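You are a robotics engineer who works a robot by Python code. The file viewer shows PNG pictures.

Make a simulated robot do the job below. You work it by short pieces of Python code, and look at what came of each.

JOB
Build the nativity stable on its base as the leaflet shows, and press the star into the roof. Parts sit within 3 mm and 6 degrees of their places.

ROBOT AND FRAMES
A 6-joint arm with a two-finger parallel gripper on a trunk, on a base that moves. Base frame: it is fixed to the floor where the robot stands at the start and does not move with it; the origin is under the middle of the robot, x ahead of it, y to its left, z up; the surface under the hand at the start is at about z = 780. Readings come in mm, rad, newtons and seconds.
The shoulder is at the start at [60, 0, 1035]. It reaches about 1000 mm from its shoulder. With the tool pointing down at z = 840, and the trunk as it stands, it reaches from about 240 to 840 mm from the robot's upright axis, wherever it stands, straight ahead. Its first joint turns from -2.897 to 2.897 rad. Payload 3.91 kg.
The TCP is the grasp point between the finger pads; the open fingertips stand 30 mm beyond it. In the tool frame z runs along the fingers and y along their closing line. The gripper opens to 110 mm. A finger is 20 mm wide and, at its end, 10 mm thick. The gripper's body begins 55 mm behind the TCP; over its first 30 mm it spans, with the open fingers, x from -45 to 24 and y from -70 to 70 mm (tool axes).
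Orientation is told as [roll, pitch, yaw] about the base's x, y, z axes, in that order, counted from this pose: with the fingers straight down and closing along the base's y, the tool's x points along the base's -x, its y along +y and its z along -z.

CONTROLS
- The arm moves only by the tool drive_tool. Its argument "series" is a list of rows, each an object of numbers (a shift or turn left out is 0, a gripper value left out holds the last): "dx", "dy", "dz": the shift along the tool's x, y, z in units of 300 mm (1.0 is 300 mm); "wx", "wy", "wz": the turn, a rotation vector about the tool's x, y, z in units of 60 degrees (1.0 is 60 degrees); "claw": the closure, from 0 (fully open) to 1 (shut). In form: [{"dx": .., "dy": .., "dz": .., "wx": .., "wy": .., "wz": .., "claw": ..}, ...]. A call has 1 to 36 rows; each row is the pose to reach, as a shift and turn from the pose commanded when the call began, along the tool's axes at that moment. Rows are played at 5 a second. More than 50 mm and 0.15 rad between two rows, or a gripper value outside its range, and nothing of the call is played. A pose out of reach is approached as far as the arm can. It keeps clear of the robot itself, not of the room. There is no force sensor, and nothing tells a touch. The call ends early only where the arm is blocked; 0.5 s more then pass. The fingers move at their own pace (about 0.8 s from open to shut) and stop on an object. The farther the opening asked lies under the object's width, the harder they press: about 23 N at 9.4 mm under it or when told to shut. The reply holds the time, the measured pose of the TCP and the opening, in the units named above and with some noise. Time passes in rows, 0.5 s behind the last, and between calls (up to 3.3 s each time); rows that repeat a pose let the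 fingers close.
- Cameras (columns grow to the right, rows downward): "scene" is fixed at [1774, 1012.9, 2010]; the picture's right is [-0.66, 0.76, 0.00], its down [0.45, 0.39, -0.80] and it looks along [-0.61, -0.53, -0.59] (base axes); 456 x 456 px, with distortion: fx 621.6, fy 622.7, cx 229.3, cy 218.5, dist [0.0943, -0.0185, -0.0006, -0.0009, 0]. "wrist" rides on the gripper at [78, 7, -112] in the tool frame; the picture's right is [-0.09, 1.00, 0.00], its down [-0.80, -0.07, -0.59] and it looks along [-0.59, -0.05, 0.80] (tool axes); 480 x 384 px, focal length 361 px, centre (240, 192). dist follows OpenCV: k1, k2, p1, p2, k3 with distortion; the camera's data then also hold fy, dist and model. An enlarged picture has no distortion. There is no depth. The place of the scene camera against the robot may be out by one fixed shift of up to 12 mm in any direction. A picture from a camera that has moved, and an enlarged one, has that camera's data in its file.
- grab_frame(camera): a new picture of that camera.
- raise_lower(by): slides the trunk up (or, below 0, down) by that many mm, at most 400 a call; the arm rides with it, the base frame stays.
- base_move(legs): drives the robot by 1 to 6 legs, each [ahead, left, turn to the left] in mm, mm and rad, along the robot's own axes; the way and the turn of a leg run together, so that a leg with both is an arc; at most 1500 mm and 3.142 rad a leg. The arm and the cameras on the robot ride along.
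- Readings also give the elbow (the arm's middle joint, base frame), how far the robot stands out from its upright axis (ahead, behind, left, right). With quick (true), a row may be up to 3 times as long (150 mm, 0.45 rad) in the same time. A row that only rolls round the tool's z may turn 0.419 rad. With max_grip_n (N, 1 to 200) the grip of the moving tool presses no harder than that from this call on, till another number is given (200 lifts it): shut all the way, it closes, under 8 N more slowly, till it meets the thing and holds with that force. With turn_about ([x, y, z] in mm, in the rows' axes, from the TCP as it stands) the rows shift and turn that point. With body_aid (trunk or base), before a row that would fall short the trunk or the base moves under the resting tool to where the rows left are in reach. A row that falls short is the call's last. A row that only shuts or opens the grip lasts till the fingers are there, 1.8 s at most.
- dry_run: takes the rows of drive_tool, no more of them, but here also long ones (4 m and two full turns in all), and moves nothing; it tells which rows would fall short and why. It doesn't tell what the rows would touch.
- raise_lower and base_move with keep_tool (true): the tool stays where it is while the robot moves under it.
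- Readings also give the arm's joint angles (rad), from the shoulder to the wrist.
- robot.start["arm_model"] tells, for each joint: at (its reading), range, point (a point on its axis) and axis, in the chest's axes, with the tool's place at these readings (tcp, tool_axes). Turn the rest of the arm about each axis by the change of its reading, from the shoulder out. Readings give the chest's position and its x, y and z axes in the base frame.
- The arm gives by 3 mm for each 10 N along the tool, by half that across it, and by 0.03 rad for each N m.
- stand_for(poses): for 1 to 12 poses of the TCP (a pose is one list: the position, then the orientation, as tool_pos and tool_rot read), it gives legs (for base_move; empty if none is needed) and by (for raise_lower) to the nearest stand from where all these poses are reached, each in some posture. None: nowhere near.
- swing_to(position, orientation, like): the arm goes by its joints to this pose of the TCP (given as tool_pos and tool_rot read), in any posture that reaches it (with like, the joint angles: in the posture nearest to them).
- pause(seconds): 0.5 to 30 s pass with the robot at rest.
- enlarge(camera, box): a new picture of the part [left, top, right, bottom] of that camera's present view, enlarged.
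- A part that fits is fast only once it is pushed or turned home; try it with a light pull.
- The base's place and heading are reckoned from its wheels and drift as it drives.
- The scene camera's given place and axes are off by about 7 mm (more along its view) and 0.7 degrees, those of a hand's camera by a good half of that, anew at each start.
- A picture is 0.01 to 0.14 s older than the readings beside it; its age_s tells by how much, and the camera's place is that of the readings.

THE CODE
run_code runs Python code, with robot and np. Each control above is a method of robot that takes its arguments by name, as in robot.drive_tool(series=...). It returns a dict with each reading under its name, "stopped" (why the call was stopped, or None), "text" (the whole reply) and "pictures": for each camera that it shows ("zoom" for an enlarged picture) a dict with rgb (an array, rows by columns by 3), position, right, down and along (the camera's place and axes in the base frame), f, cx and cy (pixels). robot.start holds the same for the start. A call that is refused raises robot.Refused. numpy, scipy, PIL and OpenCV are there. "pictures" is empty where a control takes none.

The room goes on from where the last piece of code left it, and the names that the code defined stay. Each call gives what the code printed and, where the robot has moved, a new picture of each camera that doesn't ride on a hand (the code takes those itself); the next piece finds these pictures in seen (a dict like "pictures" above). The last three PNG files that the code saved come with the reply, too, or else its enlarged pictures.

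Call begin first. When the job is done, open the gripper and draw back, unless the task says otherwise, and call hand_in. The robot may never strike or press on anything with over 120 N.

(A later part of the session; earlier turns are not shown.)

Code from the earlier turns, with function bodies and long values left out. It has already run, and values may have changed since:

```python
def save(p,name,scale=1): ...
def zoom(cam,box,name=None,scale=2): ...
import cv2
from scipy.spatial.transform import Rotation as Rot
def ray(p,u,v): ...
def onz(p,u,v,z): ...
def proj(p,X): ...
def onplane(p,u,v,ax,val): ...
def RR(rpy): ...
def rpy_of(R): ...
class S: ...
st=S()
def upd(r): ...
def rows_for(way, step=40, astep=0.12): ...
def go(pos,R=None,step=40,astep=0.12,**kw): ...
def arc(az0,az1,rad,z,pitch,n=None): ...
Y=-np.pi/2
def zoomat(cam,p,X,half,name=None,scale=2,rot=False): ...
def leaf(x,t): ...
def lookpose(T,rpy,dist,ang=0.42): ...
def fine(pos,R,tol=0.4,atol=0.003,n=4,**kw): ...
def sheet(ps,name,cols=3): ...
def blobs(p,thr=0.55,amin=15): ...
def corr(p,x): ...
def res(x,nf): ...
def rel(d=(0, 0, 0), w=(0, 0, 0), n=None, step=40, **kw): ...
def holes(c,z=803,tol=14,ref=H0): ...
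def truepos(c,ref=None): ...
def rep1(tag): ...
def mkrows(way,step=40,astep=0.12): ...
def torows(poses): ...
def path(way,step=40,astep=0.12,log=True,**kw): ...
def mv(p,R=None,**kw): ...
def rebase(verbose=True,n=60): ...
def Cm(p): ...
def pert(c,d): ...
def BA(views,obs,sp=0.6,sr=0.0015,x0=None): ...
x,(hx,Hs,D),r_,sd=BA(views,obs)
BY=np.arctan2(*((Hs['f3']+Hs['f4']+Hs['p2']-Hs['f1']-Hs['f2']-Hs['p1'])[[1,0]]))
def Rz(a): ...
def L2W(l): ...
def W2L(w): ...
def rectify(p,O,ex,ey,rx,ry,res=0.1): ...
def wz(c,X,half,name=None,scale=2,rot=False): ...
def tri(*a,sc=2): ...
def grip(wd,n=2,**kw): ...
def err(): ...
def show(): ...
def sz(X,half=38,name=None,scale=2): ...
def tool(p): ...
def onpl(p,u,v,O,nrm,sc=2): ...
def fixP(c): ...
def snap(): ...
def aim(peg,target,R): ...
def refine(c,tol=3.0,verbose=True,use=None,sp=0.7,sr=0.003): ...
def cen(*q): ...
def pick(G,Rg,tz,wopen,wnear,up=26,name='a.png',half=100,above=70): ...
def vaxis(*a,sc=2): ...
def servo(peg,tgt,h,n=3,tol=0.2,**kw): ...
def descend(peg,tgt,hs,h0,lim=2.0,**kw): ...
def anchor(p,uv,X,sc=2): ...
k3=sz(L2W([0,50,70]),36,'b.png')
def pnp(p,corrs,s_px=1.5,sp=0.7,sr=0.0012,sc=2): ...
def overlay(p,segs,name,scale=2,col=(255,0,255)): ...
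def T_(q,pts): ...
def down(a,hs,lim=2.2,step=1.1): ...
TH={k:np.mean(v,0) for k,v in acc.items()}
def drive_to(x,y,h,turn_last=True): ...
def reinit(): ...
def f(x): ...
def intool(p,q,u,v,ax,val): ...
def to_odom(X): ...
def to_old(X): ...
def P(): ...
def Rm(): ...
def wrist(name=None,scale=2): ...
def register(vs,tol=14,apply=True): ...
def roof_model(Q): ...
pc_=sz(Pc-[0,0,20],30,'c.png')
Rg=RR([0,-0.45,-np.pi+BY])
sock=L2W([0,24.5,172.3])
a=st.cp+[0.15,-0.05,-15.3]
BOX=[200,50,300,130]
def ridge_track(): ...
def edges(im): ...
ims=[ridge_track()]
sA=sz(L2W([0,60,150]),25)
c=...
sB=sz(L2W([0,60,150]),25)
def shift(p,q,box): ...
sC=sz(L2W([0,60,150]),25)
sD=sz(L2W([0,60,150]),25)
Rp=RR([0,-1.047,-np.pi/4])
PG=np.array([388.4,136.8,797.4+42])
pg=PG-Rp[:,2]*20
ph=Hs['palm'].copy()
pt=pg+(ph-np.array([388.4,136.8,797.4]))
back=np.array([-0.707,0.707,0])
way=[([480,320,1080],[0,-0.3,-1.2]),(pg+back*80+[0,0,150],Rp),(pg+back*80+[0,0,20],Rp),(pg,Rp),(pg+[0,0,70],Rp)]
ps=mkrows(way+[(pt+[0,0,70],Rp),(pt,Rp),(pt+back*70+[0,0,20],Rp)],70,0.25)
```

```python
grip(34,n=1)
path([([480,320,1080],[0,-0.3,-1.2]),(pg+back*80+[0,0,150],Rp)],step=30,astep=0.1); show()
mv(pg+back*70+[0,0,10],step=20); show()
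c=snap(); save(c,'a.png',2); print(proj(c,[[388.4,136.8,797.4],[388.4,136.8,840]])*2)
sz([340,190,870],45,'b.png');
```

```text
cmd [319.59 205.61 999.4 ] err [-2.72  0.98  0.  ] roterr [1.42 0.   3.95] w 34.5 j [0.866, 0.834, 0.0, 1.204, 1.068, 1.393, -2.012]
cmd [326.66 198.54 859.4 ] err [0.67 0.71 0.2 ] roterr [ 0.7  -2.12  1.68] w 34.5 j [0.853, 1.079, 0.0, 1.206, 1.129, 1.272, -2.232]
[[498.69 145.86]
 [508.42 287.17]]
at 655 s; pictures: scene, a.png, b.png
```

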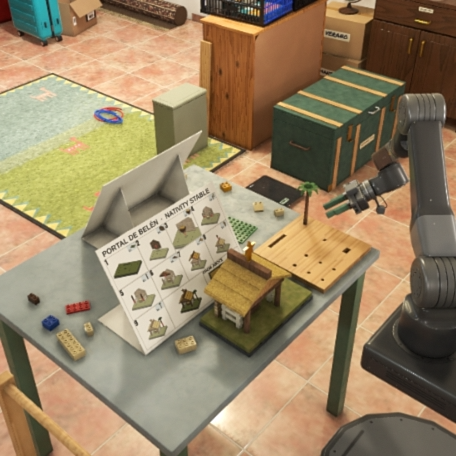

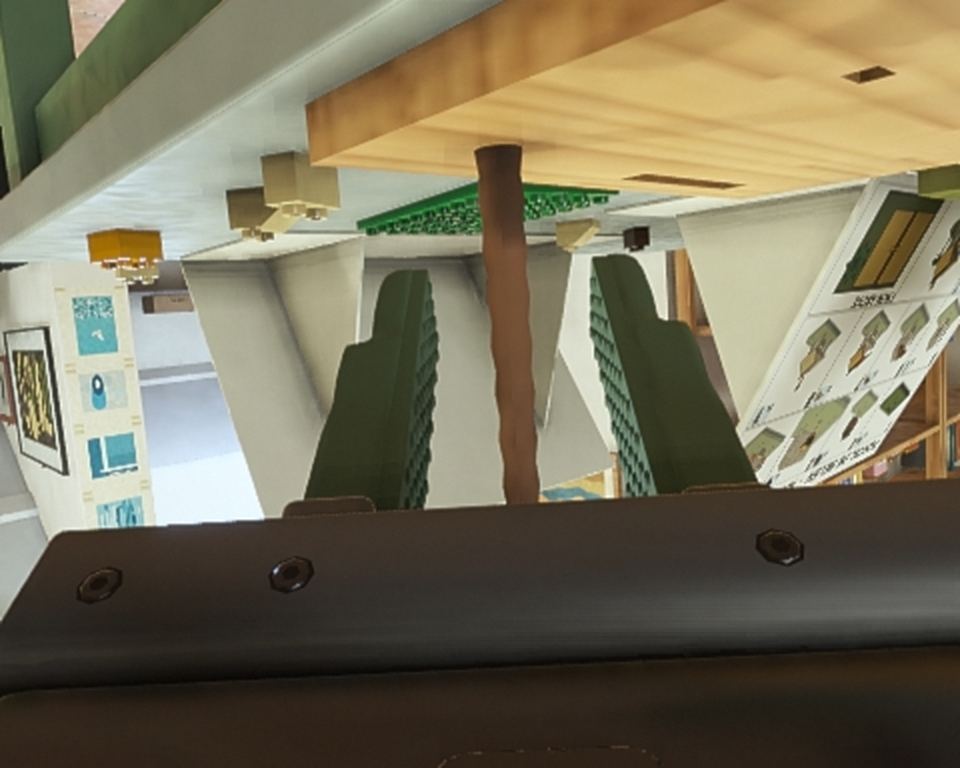

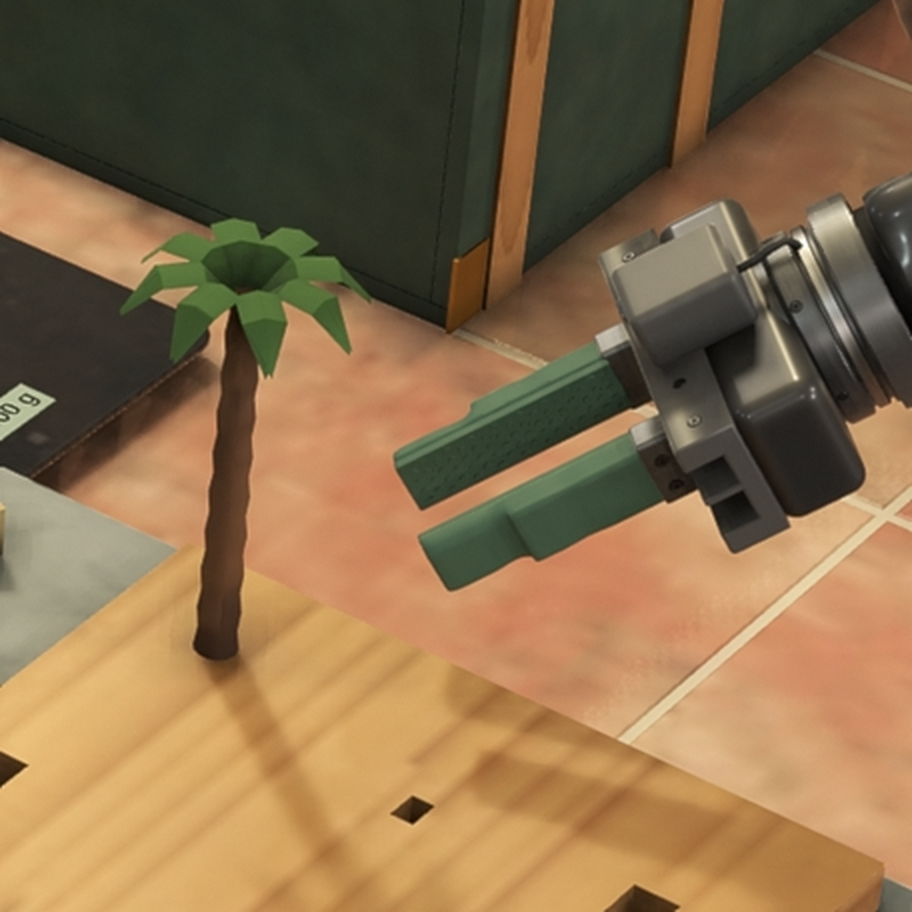

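```python
path([(pg+back*50,None),(pg+back*12,None)],step=8); sz([370,160,880],36,'a.png')
mv(pg,step=4); show(); c=snap(); save(c,'b.png',2); pre=sz([380,150,870],34,'c.png')
```

```text
cmd [376.15 149.05 849.4 ] err [ 0.66 -0.11  0.  ] roterr [2.48 0.35 2.81] w 34.5 j [0.735, 1.096, 0.0, 1.206, 1.201, 1.183, -2.211]
at 658 s; pictures: scene, a.png, b.png, c.png
```

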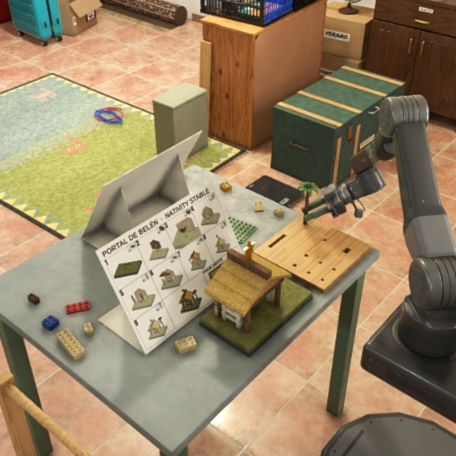

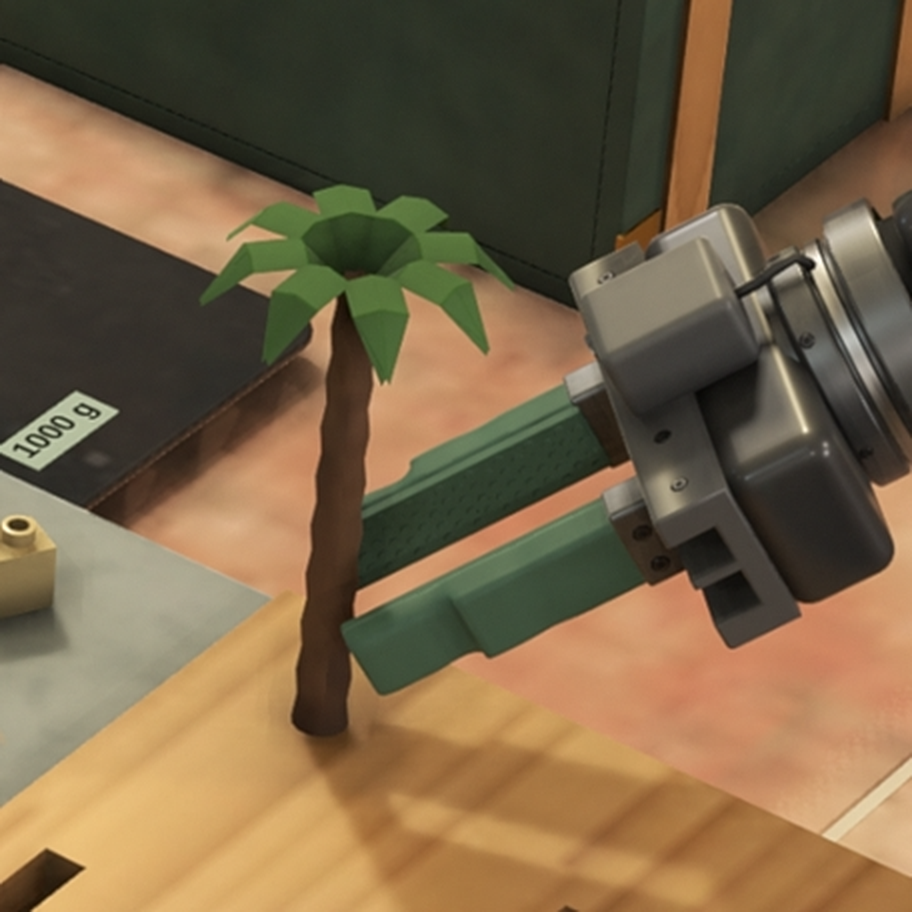

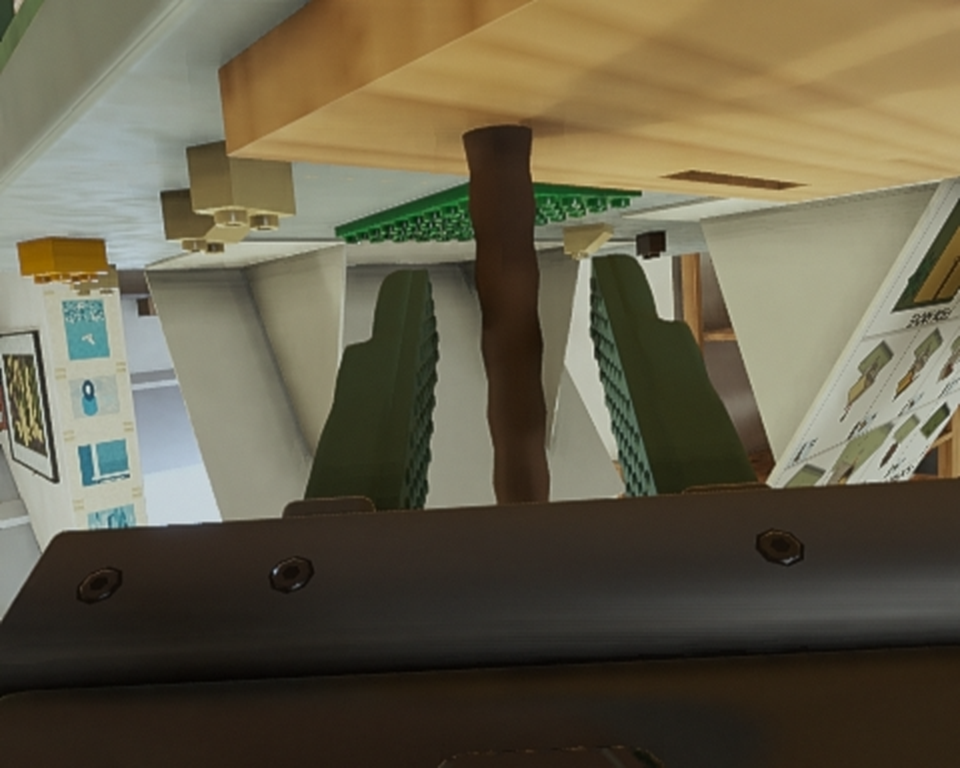

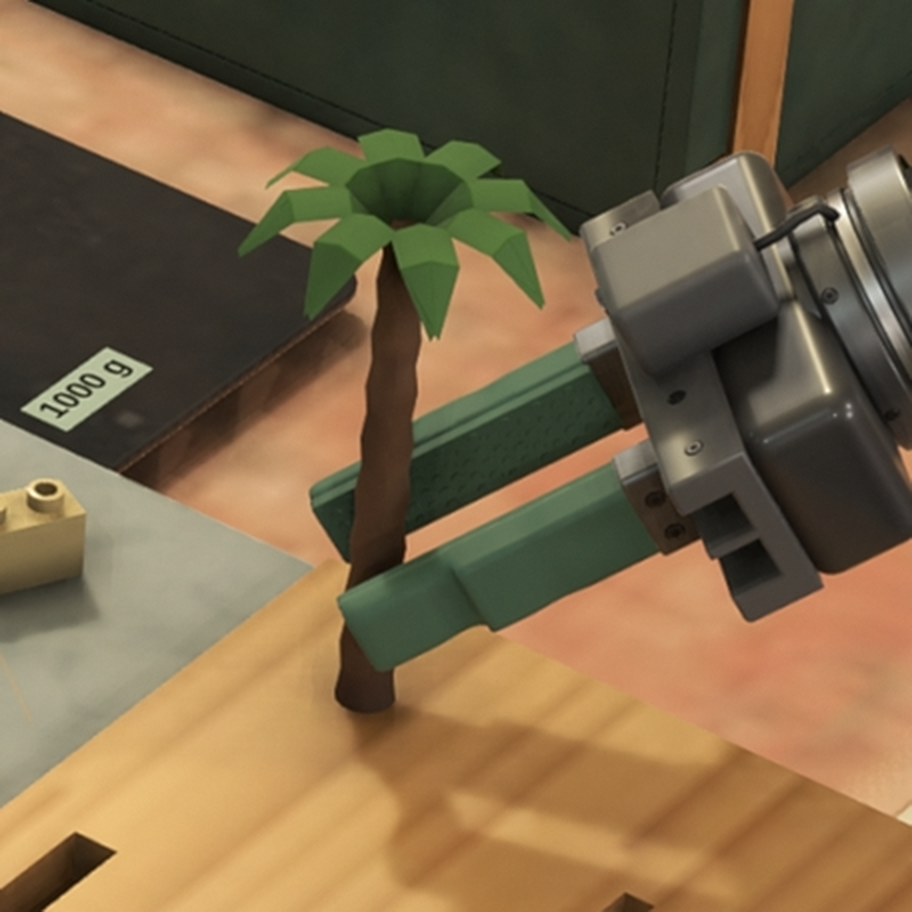

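```python
print(grip(19)); print(grip(0,n=4)); show(); pgp=sz([380,150,870],34)
mv(st.cp+[0,0,20],step=2.5); show()
c=snap(); save(c,'a.png',2); pw=wz(c,[388.4,136.8,812],70,'b.png'); ps1=sz([388,137,885],31,'c.png'); pc0=c; cp0=st.cp.copy()
```

```text
19.1
12.5
cmd [376.15 149.05 849.4 ] err [ 0.58 -0.51 -0.1 ] roterr [ 5.31 -2.5   4.74] w 12.5 j [0.735, 1.096, 0.0, 1.204, 1.199, 1.185, -2.206]
cmd [376.15 149.05 869.4 ] err [ 0.86 -0.1  -1.9 ] roterr [ 4.6  -1.79  3.  ] w 12.5 j [0.733, 1.058, 0.0, 1.215, 1.189, 1.196, -2.178]
at 662 s; pictures: scene, a.png, b.png, c.png
```

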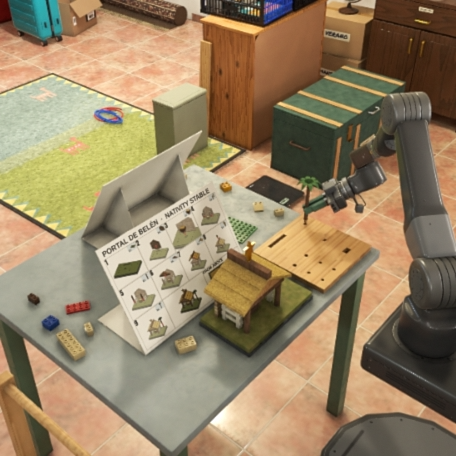

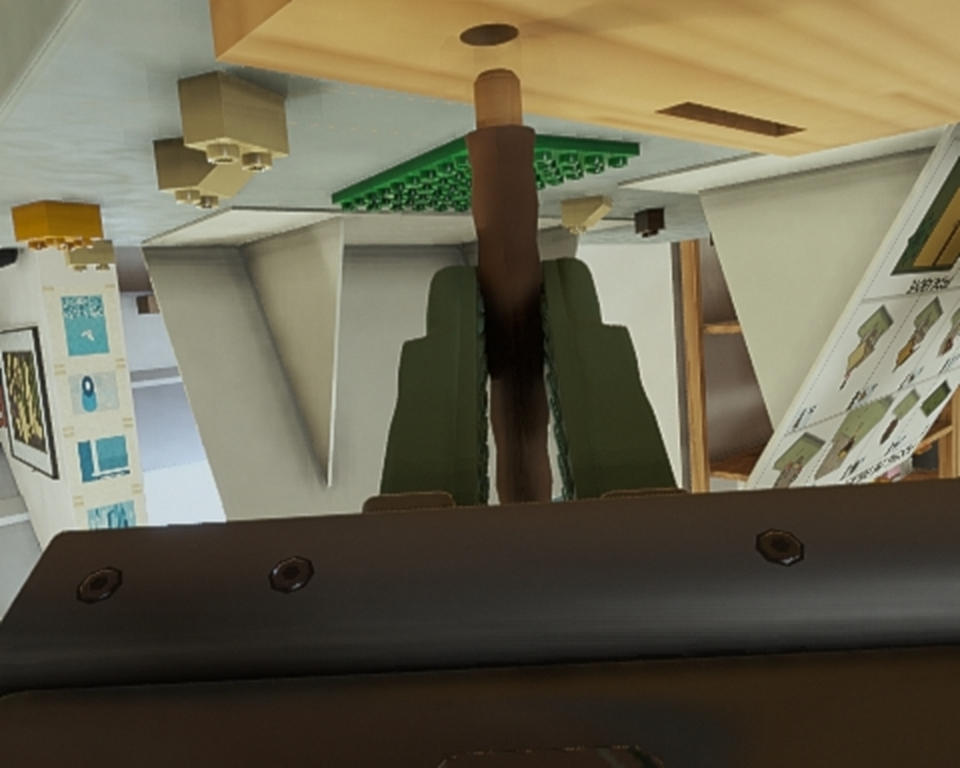

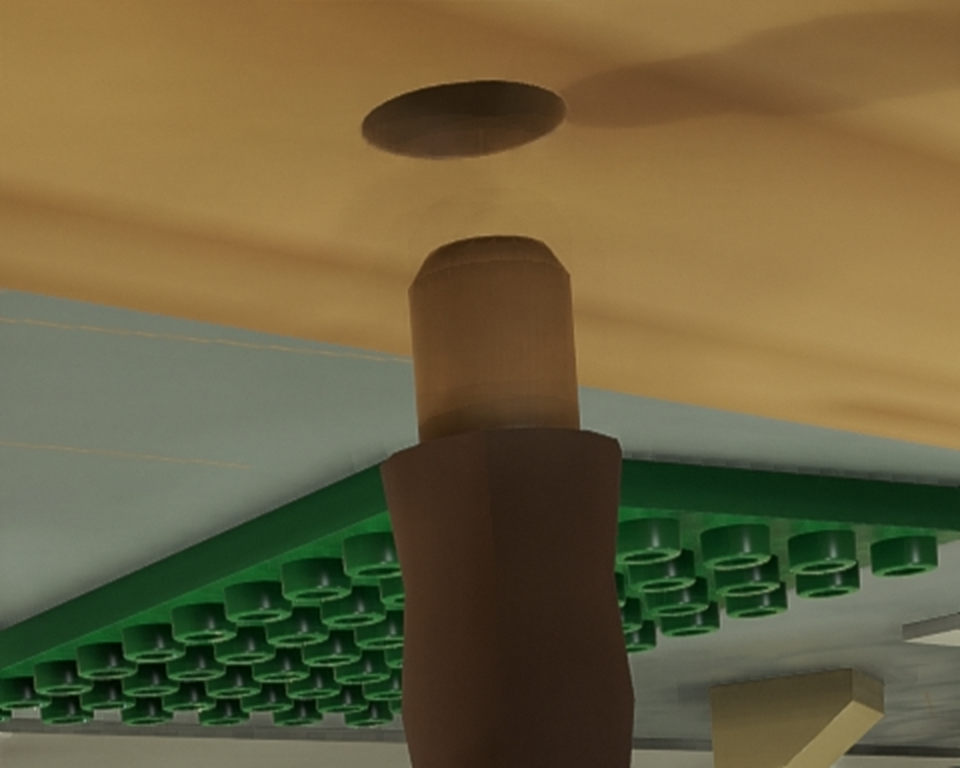

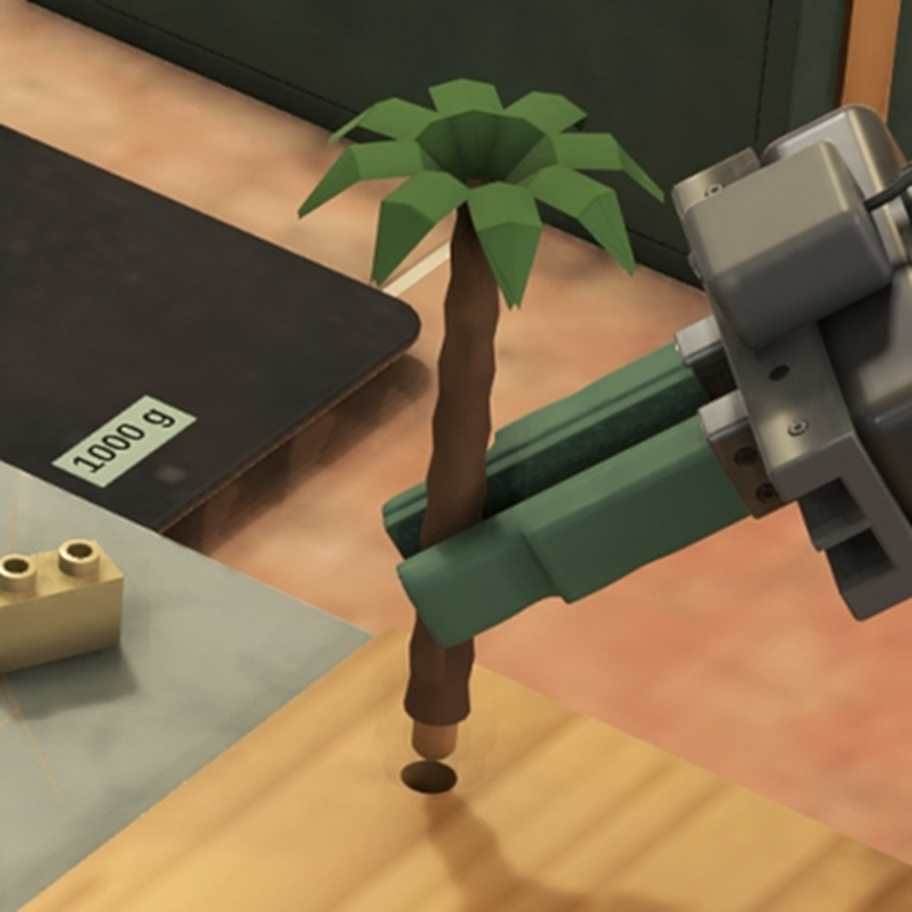

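```python
def lat(p,uv,X0):
    # sideways offset (mm, toward the picture's right) of a pixel's ray from the vertical through X0, and the height there
    d0=np.asarray(X0)[:2]-p['position'][:2]; d0/=np.linalg.norm(d0); n=np.r_[d0,0]
    X=onpl(p,uv[0],uv[1],X0,n); s_=np.array([d0[1],-d0[0],0]); s_*=np.sign(s_@p['right']); return round(float((X-X0)@s_),2),round(float(X[2]),1)
X0=np.array([388.4,136.8,797.4])
for n,uv in dict(hole=(428.5,777),peg=(434.5,742),foot=(437,710),tr1=(462,420),tr2=(470.5,335),tipL=(299,216),tipR=(663,200)).items(): print('scene',n,lat(ps1,uv,X0))
for n,uv in dict(hole=(464,119),peg=(489.5,283),peg2=(500,432),foot=(501.5,455)).items(): print('wrist',n,lat(pw,uv,X0))
for n,uv in dict(top=(525,490),mid=(516,370)).items(): print('wrist',n,lat(pc0,uv,X0))
print('before grasp',[lat(pc_,uv,X0) for uv in [(428,755),(286,260),(661,238),(463,340)]],'hole in k3',lat(k3,(667.5,253),ph))
way=[(pg+[0,0,90],None),([pt[0]-70,pt[1]+10,pg[2]+90],None),(pt+[-15,15,55],None),(pt+[0,0,40],None,8)]
print(robot.dry_run(series=torows(mkrows(way,25)))['text']); path(way,step=25); show()
c=snap(); save(c,'a.png',2); ps2=sz(ph+[0,0,125],31,'c.png')
```

```text
scene hole (-0.33, 797.4)
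scene peg (0.32, 807.1)
scene foot (0.27, 815.8)
scene tr1 (0.3, 893.0)
scene tr2 (0.56, 915.0)
scene tipL (-37.55, 941.7)
scene tipR (38.21, 952.8)
wrist hole (0.08, 798.9)
wrist peg (0.88, 808.4)
wrist peg2 (0.85, 817.1)
wrist foot (0.84, 818.4)
wrist top (0.51, 894.4)
wrist mid (0.48, 868.0)
before grasp [(-0.32, 798.1), (-37.97, 921.5), (37.93, 934.1), (-0.41, 905.1)] hole in k3 (-0.01, 805.7)
every row is in reach
cmd [660.38 237.44 897.56] err [ 0.55 -0.67 -1.15] roterr [ 4.6  -1.79  3.  ] w 12.5 j [0.349, 0.785, 0.0, 1.888, 1.71, 0.906, -2.595]
at 666 s; pictures: scene, a.png, c.png
```

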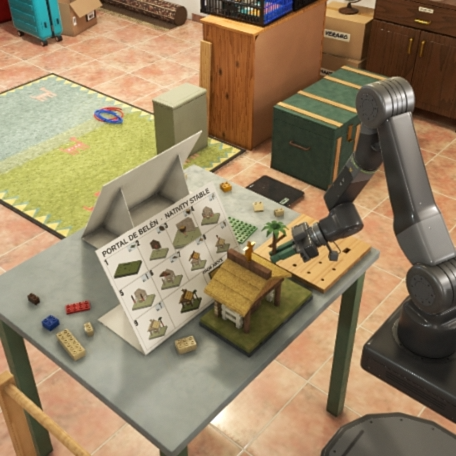

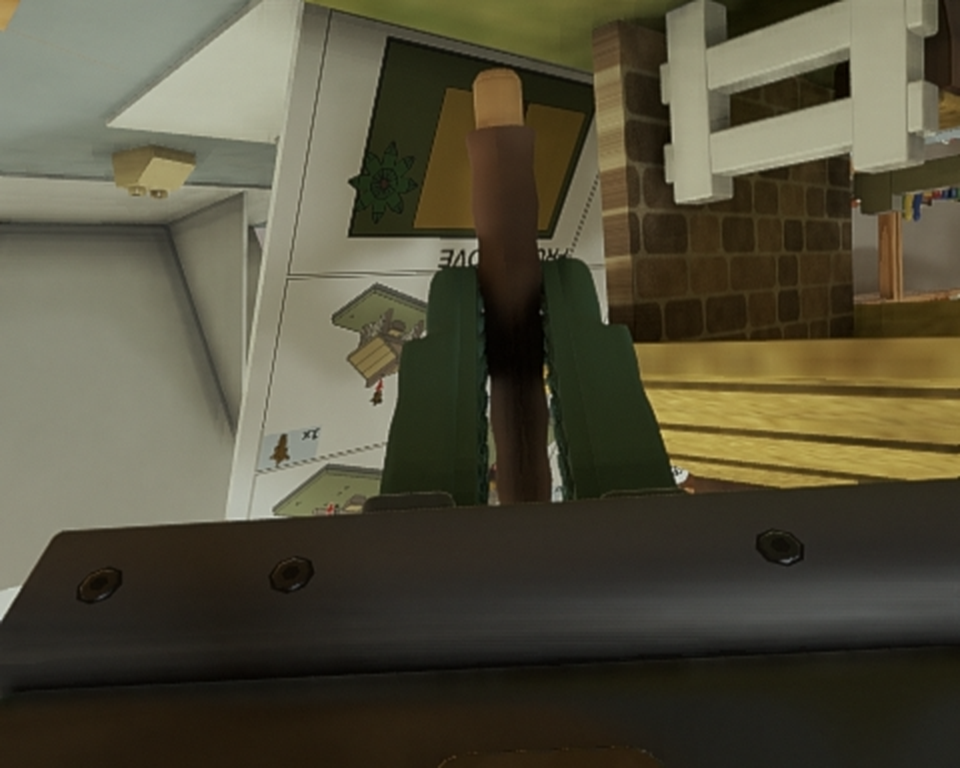

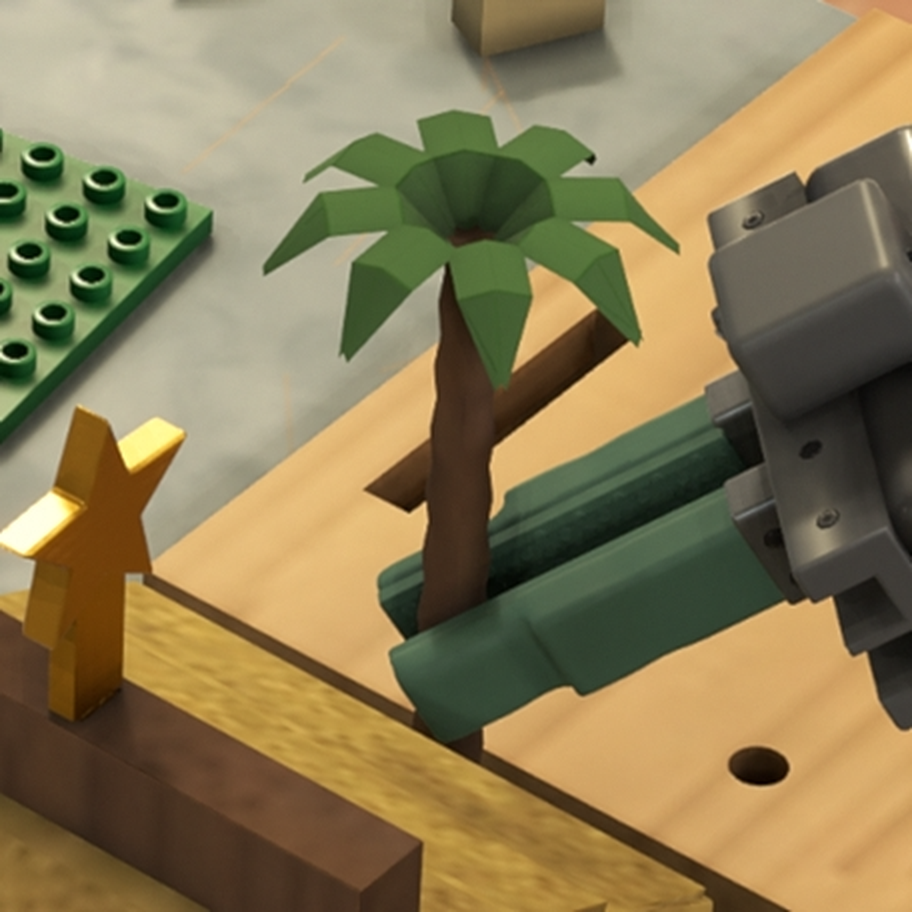

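```python
mv(pt+[-0.2,-0.6,19],step=4); show()
c=snap(); pw=wz(c,ph+[0,0,14],70,'b.png'); ps2=sz(ph+[0,0,110],26,'c.png')
```

```text
cmd [660.18 236.84 876.56] err [ 2.18 -0.92 -0.35] roterr [ 5.31 -2.5   4.74] w 12.5 j [0.356, 0.852, 0.0, 1.881, 1.749, 0.918, -2.667]
at 667 s; pictures: scene, b.png, c.png
```

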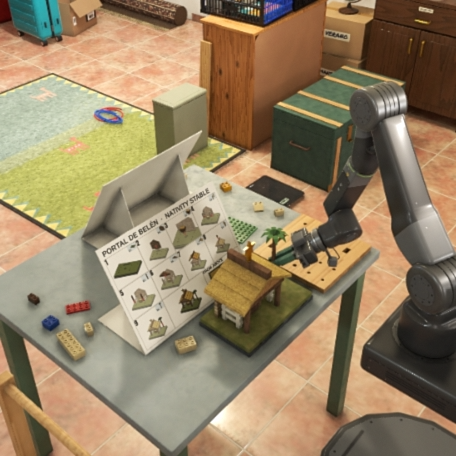

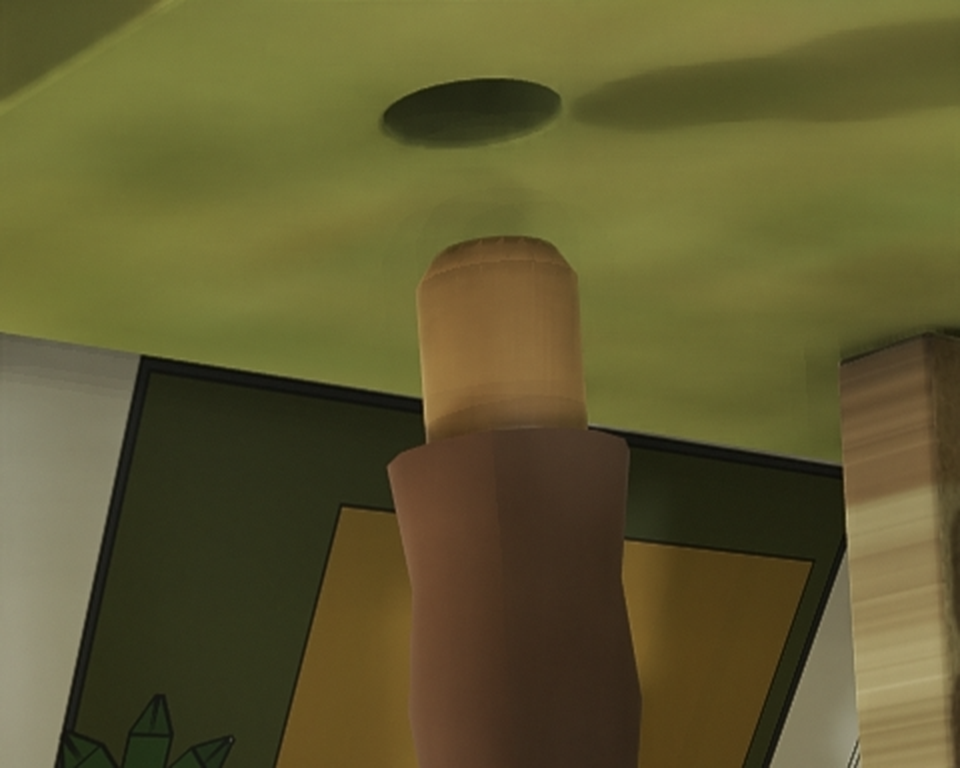

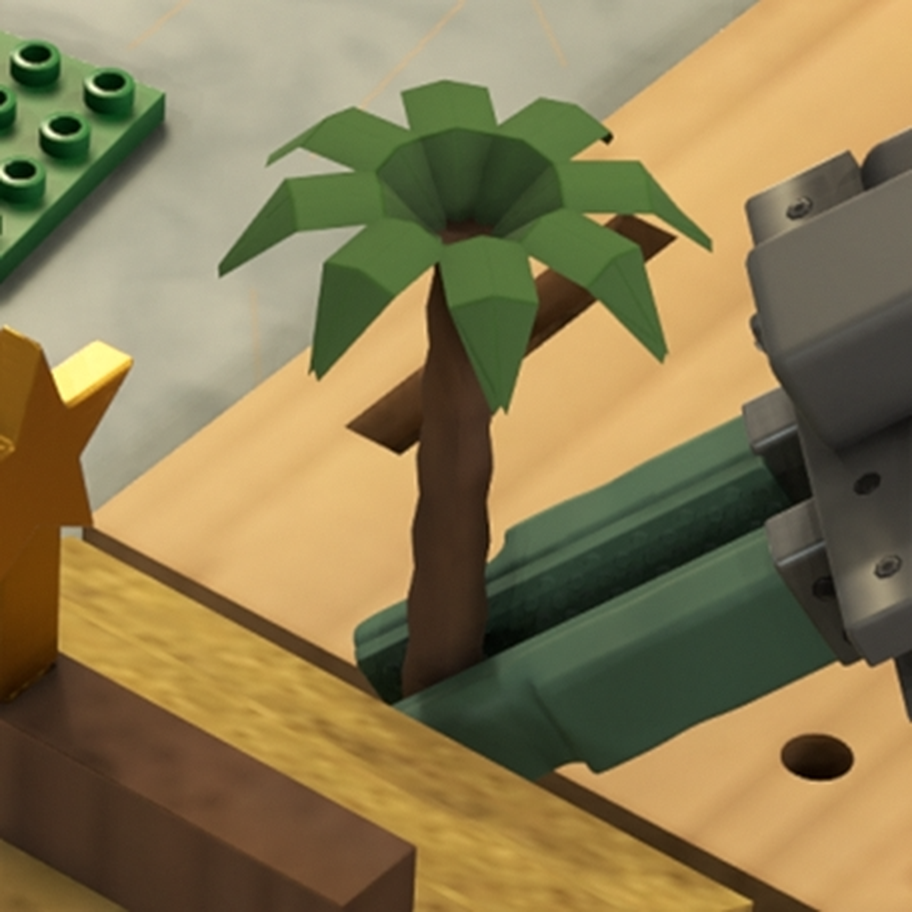

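```python
def side(p,X0):
    d0=np.asarray(X0)[:2]-p['position'][:2]; d0/=np.linalg.norm(d0); s_=np.array([d0[1],-d0[0],0]); return s_*np.sign(s_@p['right'])
wl=lat(pw,(497,282),ph)[0]-lat(pw,(471,113),ph)[0]
tips=[lat(ps2,uv,ph) for uv in [(218,275),(713,250),(454.5,465),(451,540)]]; sl=(tips[0][0]+tips[1][0])/2
print(wl,tips,sl,'tray hole',lat(ps2,(817,757),TH['pb']),'heights',lat(pw,(471,113),ph)[1],lat(pw,(508.5,455),ph)[1])
A=np.array([side(pw,ph)[:2],side(ps2,ph)[:2]]); d=np.linalg.solve(A,[-wl,-sl]); print(A,d)
assert np.linalg.norm(d)<2.5
mv(st.cp+np.r_[d,-4],step=2)
c=snap(); pw=wz(c,ph+[0,0,10],60,'b.png'); ps2=sz(ph+[0,0,110],26,'c.png')
```

```text
0.82 [(-39.25, 950.1), (37.86, 960.2), (-0.69, 914.4), (-0.65, 899.0)] -0.6950000000000003 tray hole (-0.17, 797.2) heights 806.7 826.6
[[ 0.71  0.7 ]
 [-0.59  0.81]] [-1.16  0.01]
at 668 s; pictures: scene, b.png, c.png
```

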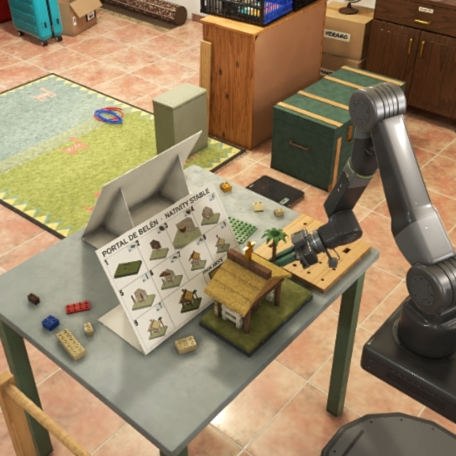

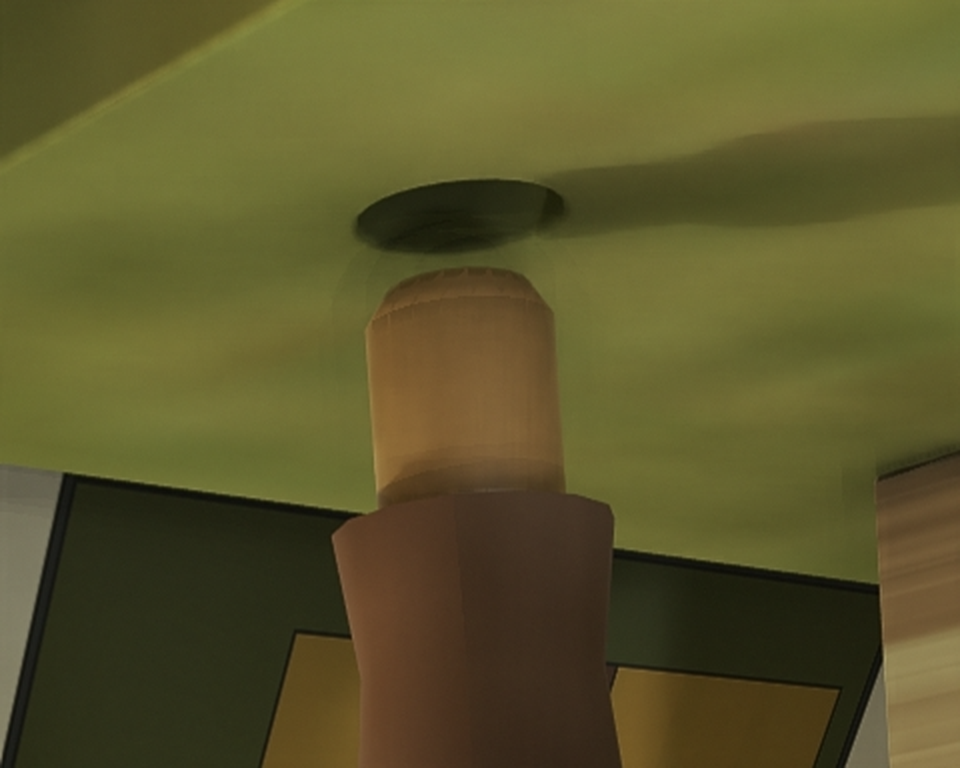

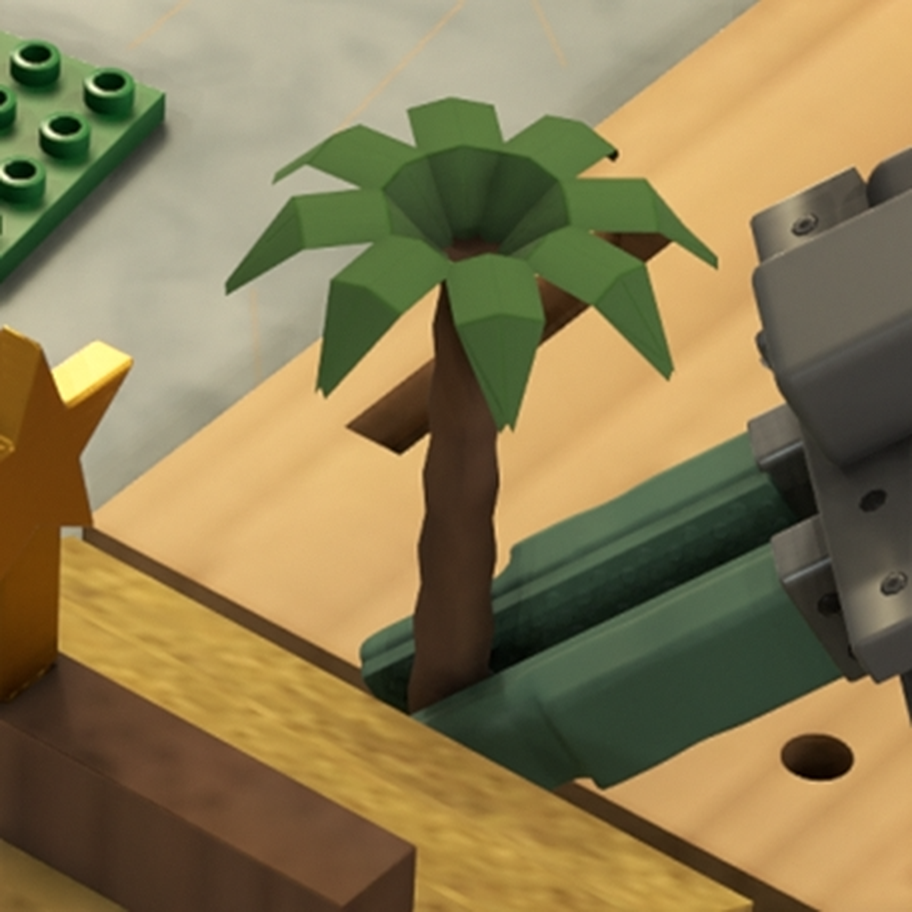

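```python
wl=lat(pw,(460,322),ph)[0]-lat(pw,(461,216),ph)[0]; tips=[lat(ps2,uv,ph) for uv in [(225,293),(718,268)]]; sl=(tips[0][0]+tips[1][0])/2
d=np.linalg.solve(A,[-wl,-sl]); hh=lat(pw,(473,522),ph)[1]-lat(pw,(461,216),ph)[1]; print(wl,sl,d,hh)
a=st.cp+np.r_[d*0.8,-hh]
h=down(a,[13,11,9,7,5,2.5,0,-2,-3.5],lim=2.3)
c=snap(); pw=wz(c,ph+[0,0,10],60,'b.png'); save(c,'a.png',2)
```

```text
-0.45 0.39000000000000057 [ 0.65 -0.01] 15.299999999999955
  h 13 lag [ 0.87  0.53 -0.56] rot [ 3.89 -1.08  0.27] w 12.5
  h 11 lag [ 0.78  0.63 -0.57] rot [ 4.6  -1.79  2.  ] w 12.5
  h 9 lag [ 1.47 -0.01 -0.64] rot [ 3.89 -1.08  0.27] w 12.5
  h 7 lag [0.42 0.23 0.01] rot [ 3.89 -1.08  0.27] w 12.5
  h 5 lag [ 1.07 -0.8   0.19] rot [ 3.54 -0.72 -0.59] w 12.5
  h 2.5 lag [ 1.11 -0.01  0.17] rot [6.73 0.32 1.  ] w 12.5
  h 0 lag [1.43 0.43 0.46] rot [ 6.73 -1.09  3.73] w 12.5
  h -2 lag [1.03 0.81 1.01] rot [ 1.05 -3.89  3.28] w 12.5
  h -3.5 lag [0.97 0.82 2.21] rot [-2.13 -3.53 -1.05] w 12.5
at 675 s; pictures: scene, b.png, a.png
```

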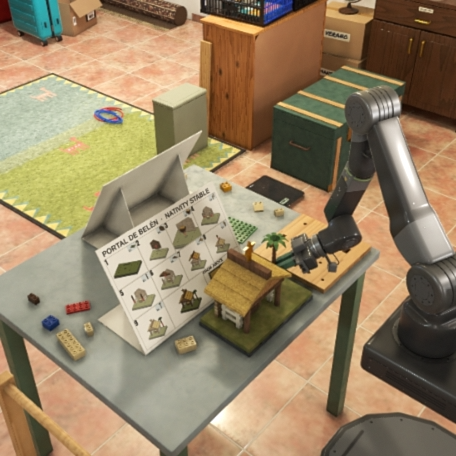

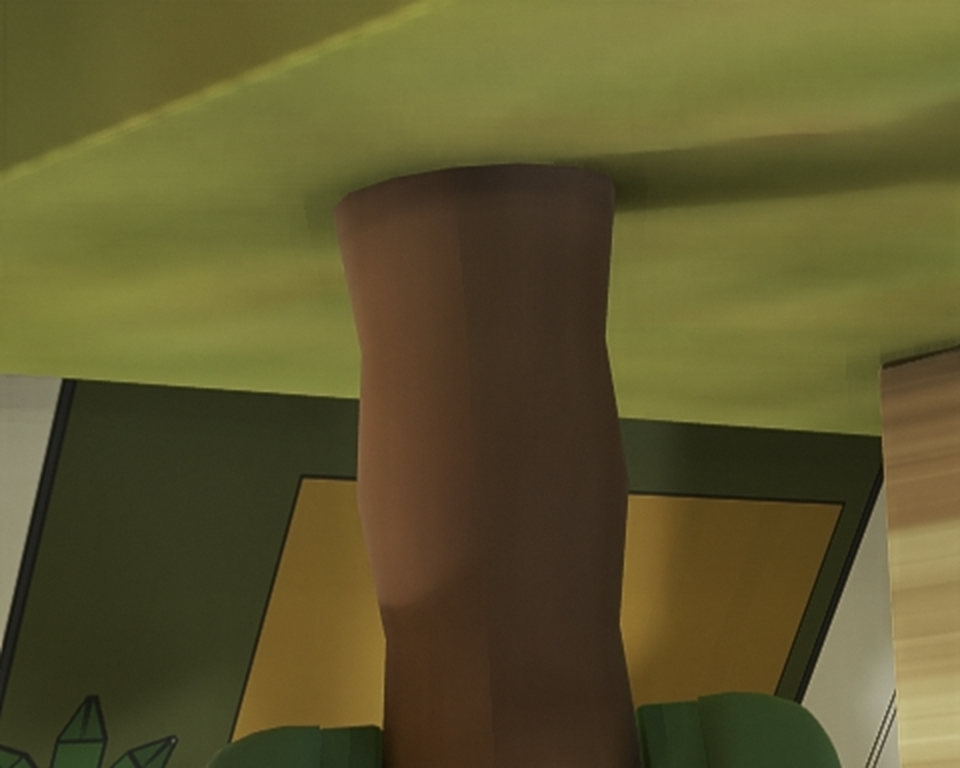

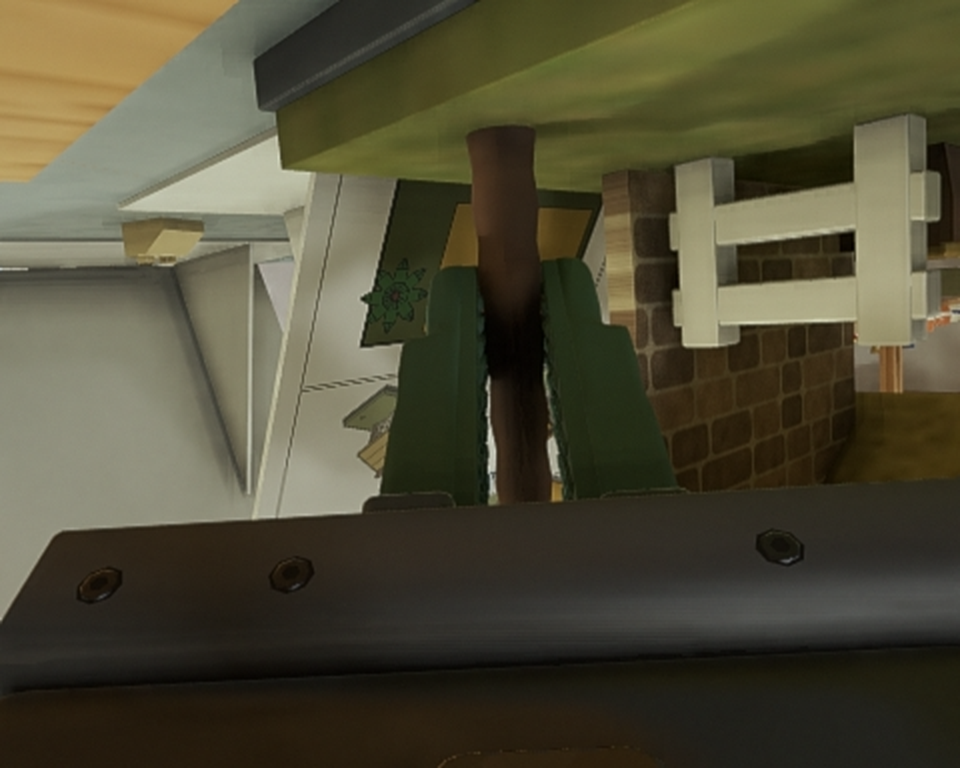

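```python
mv(a+[0,0,-0.8],step=1.5); print(grip(32)); p1=st.cp.copy()
path([(p1+back*30+[0,0,2],None),(p1+back*80+[0,0,20],None)],step=8); c=snap(); save(c,'a.png',2); show()
mv(st.cp+back*10+[0,0,60],step=15)
way=[([560,330,1040],Rp),([600,360,1120],[0,-0.2,Y])]
print(robot.dry_run(series=torows(mkrows(way,30,0.1)))['text']); path(way,step=30,astep=0.1); grip(110,n=1); show()
fin1=sz(L2W([-30,30,90]),62,'b.png')
```

```text
32.2
cmd [602.97 293.4  876.46] err [0.55 0.11 0.35] roterr [ 3.52 -3.55  1.88] w 32.2 j [0.565, 0.845, 0.0, 1.953, 1.593, 1.002, -2.737]
every row is in reach
cmd [ 600.  360. 1120.] err [ 0.12 -0.56 -0.09] roterr [ 0.    2.94 -1.98] w 109.8 j [-0.099, -0.031, 0.0, 1.873, -0.028, 1.101, 0.127]
at 686 s; pictures: scene, a.png, b.png
```

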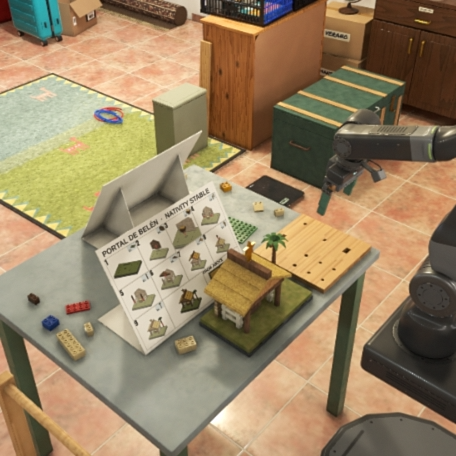

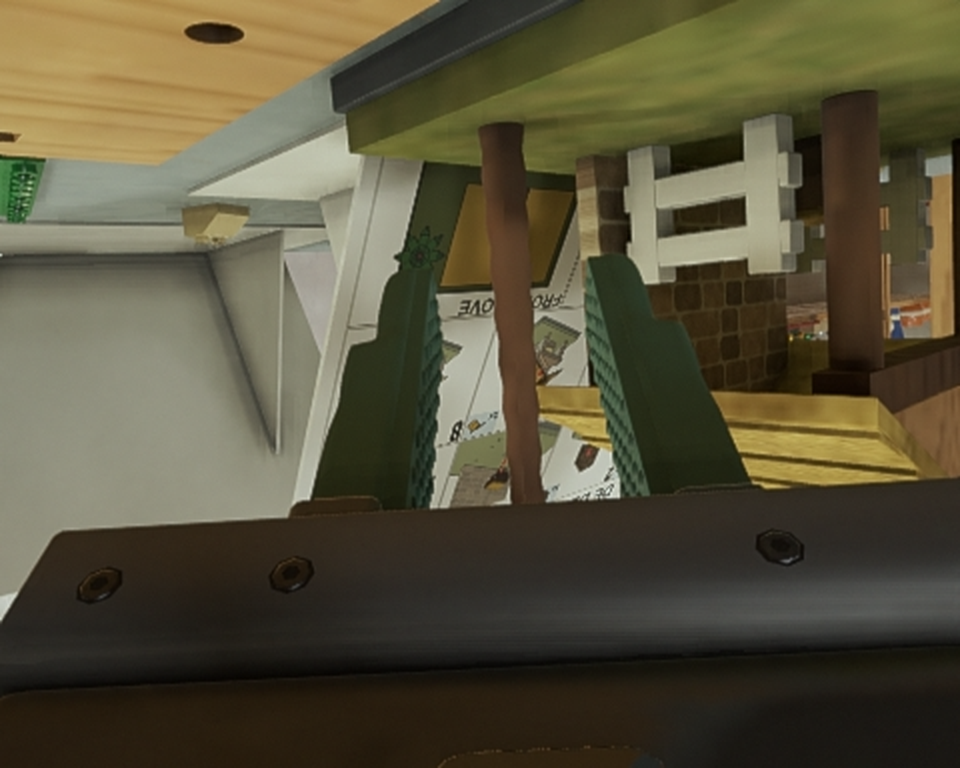

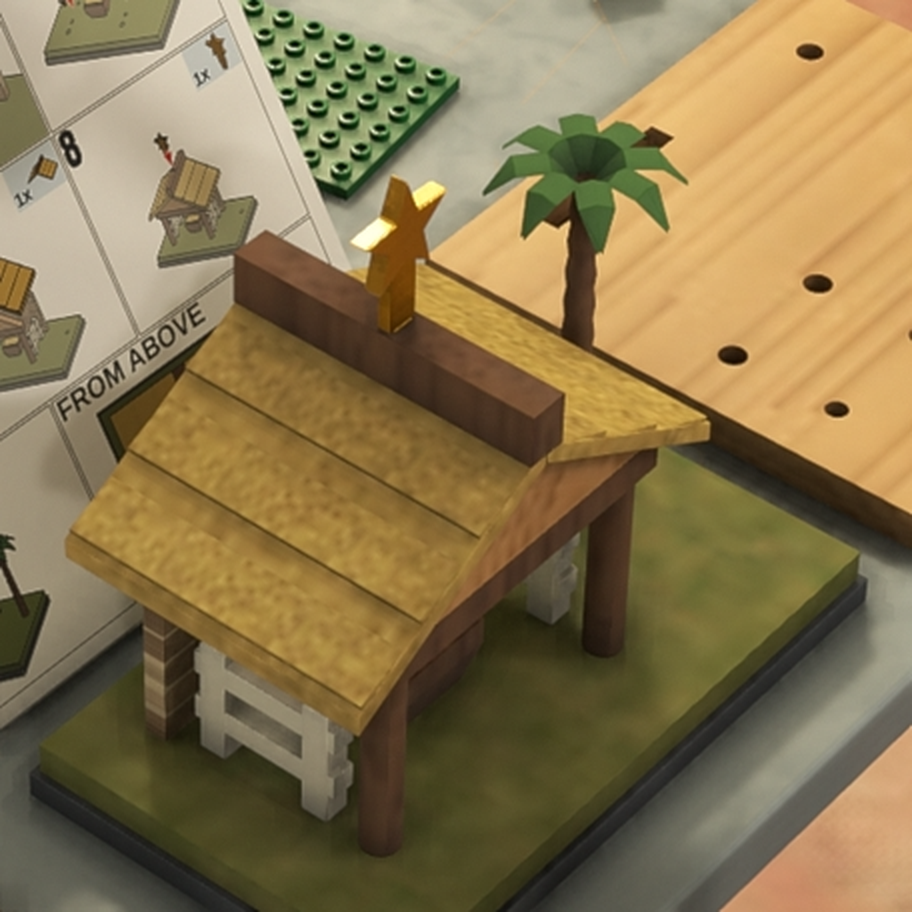

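```python
Tq=L2W([-35,25,150]); p=lookpose(Tq,[0,0.35,Y],340,0.36); print(p); mv(p,[0,0.35,Y]); c=snap(); top=wz(c,Tq,160)
Q=dict(P=L2W([0,24.5,184.6]),R=RR([0,0,Y+BY]))
crown=[[ph+[39*np.cos(t),39*np.sin(t),131.5] for t in np.linspace(0,6.3,40)]]
star=[[L2W([x_,24.5+y_,172.3+48]) for x_,y_ in [(-22,-3.5),(22,-3.5),(22,3.5),(-22,3.5),(-22,-3.5)]]]
overlay(top,roof_model(Q)+crown+star,'a.png')
Tq=L2W([-30,60,100]); rp=[0,-0.45,Y]; p=lookpose(Tq,rp,330,0.42); print(p)
way=[([790,400,1170],[0,-0.2,Y]),(p,rp)]; t_=robot.dry_run(series=torows(mkrows(way)))['text']; print(t_)
if 'every row' in t_:
    path(way); c=snap(); wz(c,Tq,170,'b.png',rot=True)
mv([640,380,1200],[0,0,Y]); upd(robot.pause(seconds=3)); show()
now=robot.grab_frame(camera='scene')['pictures']['scene']['rgb']; first=robot.start['pictures']['scene']['rgb']
sheet([first,now,np.clip(np.abs(now.astype(int)-first)*3,0,255).astype('uint8')],'c.png')
print('crown sideways',np.mean([lat(fin1,uv,ph)[0] for uv in [(484,193),(689,183)]]))
```

```text
[ 785.26  221.   1163.53]
[ 789.55  420.8  1051.37]
every row is in reach
cmd [ 640.  380. 1200.] err [-0.19  0.63 -1.79] roterr [-1.   -1.    0.61] w 109.8 j [-0.223, -0.045, 0.0, 1.639, 0.002, 1.548, 0.239]
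crown sideways 0.4299999999999997
at 696 s; pictures: scene, a.png, b.png, c.png
```

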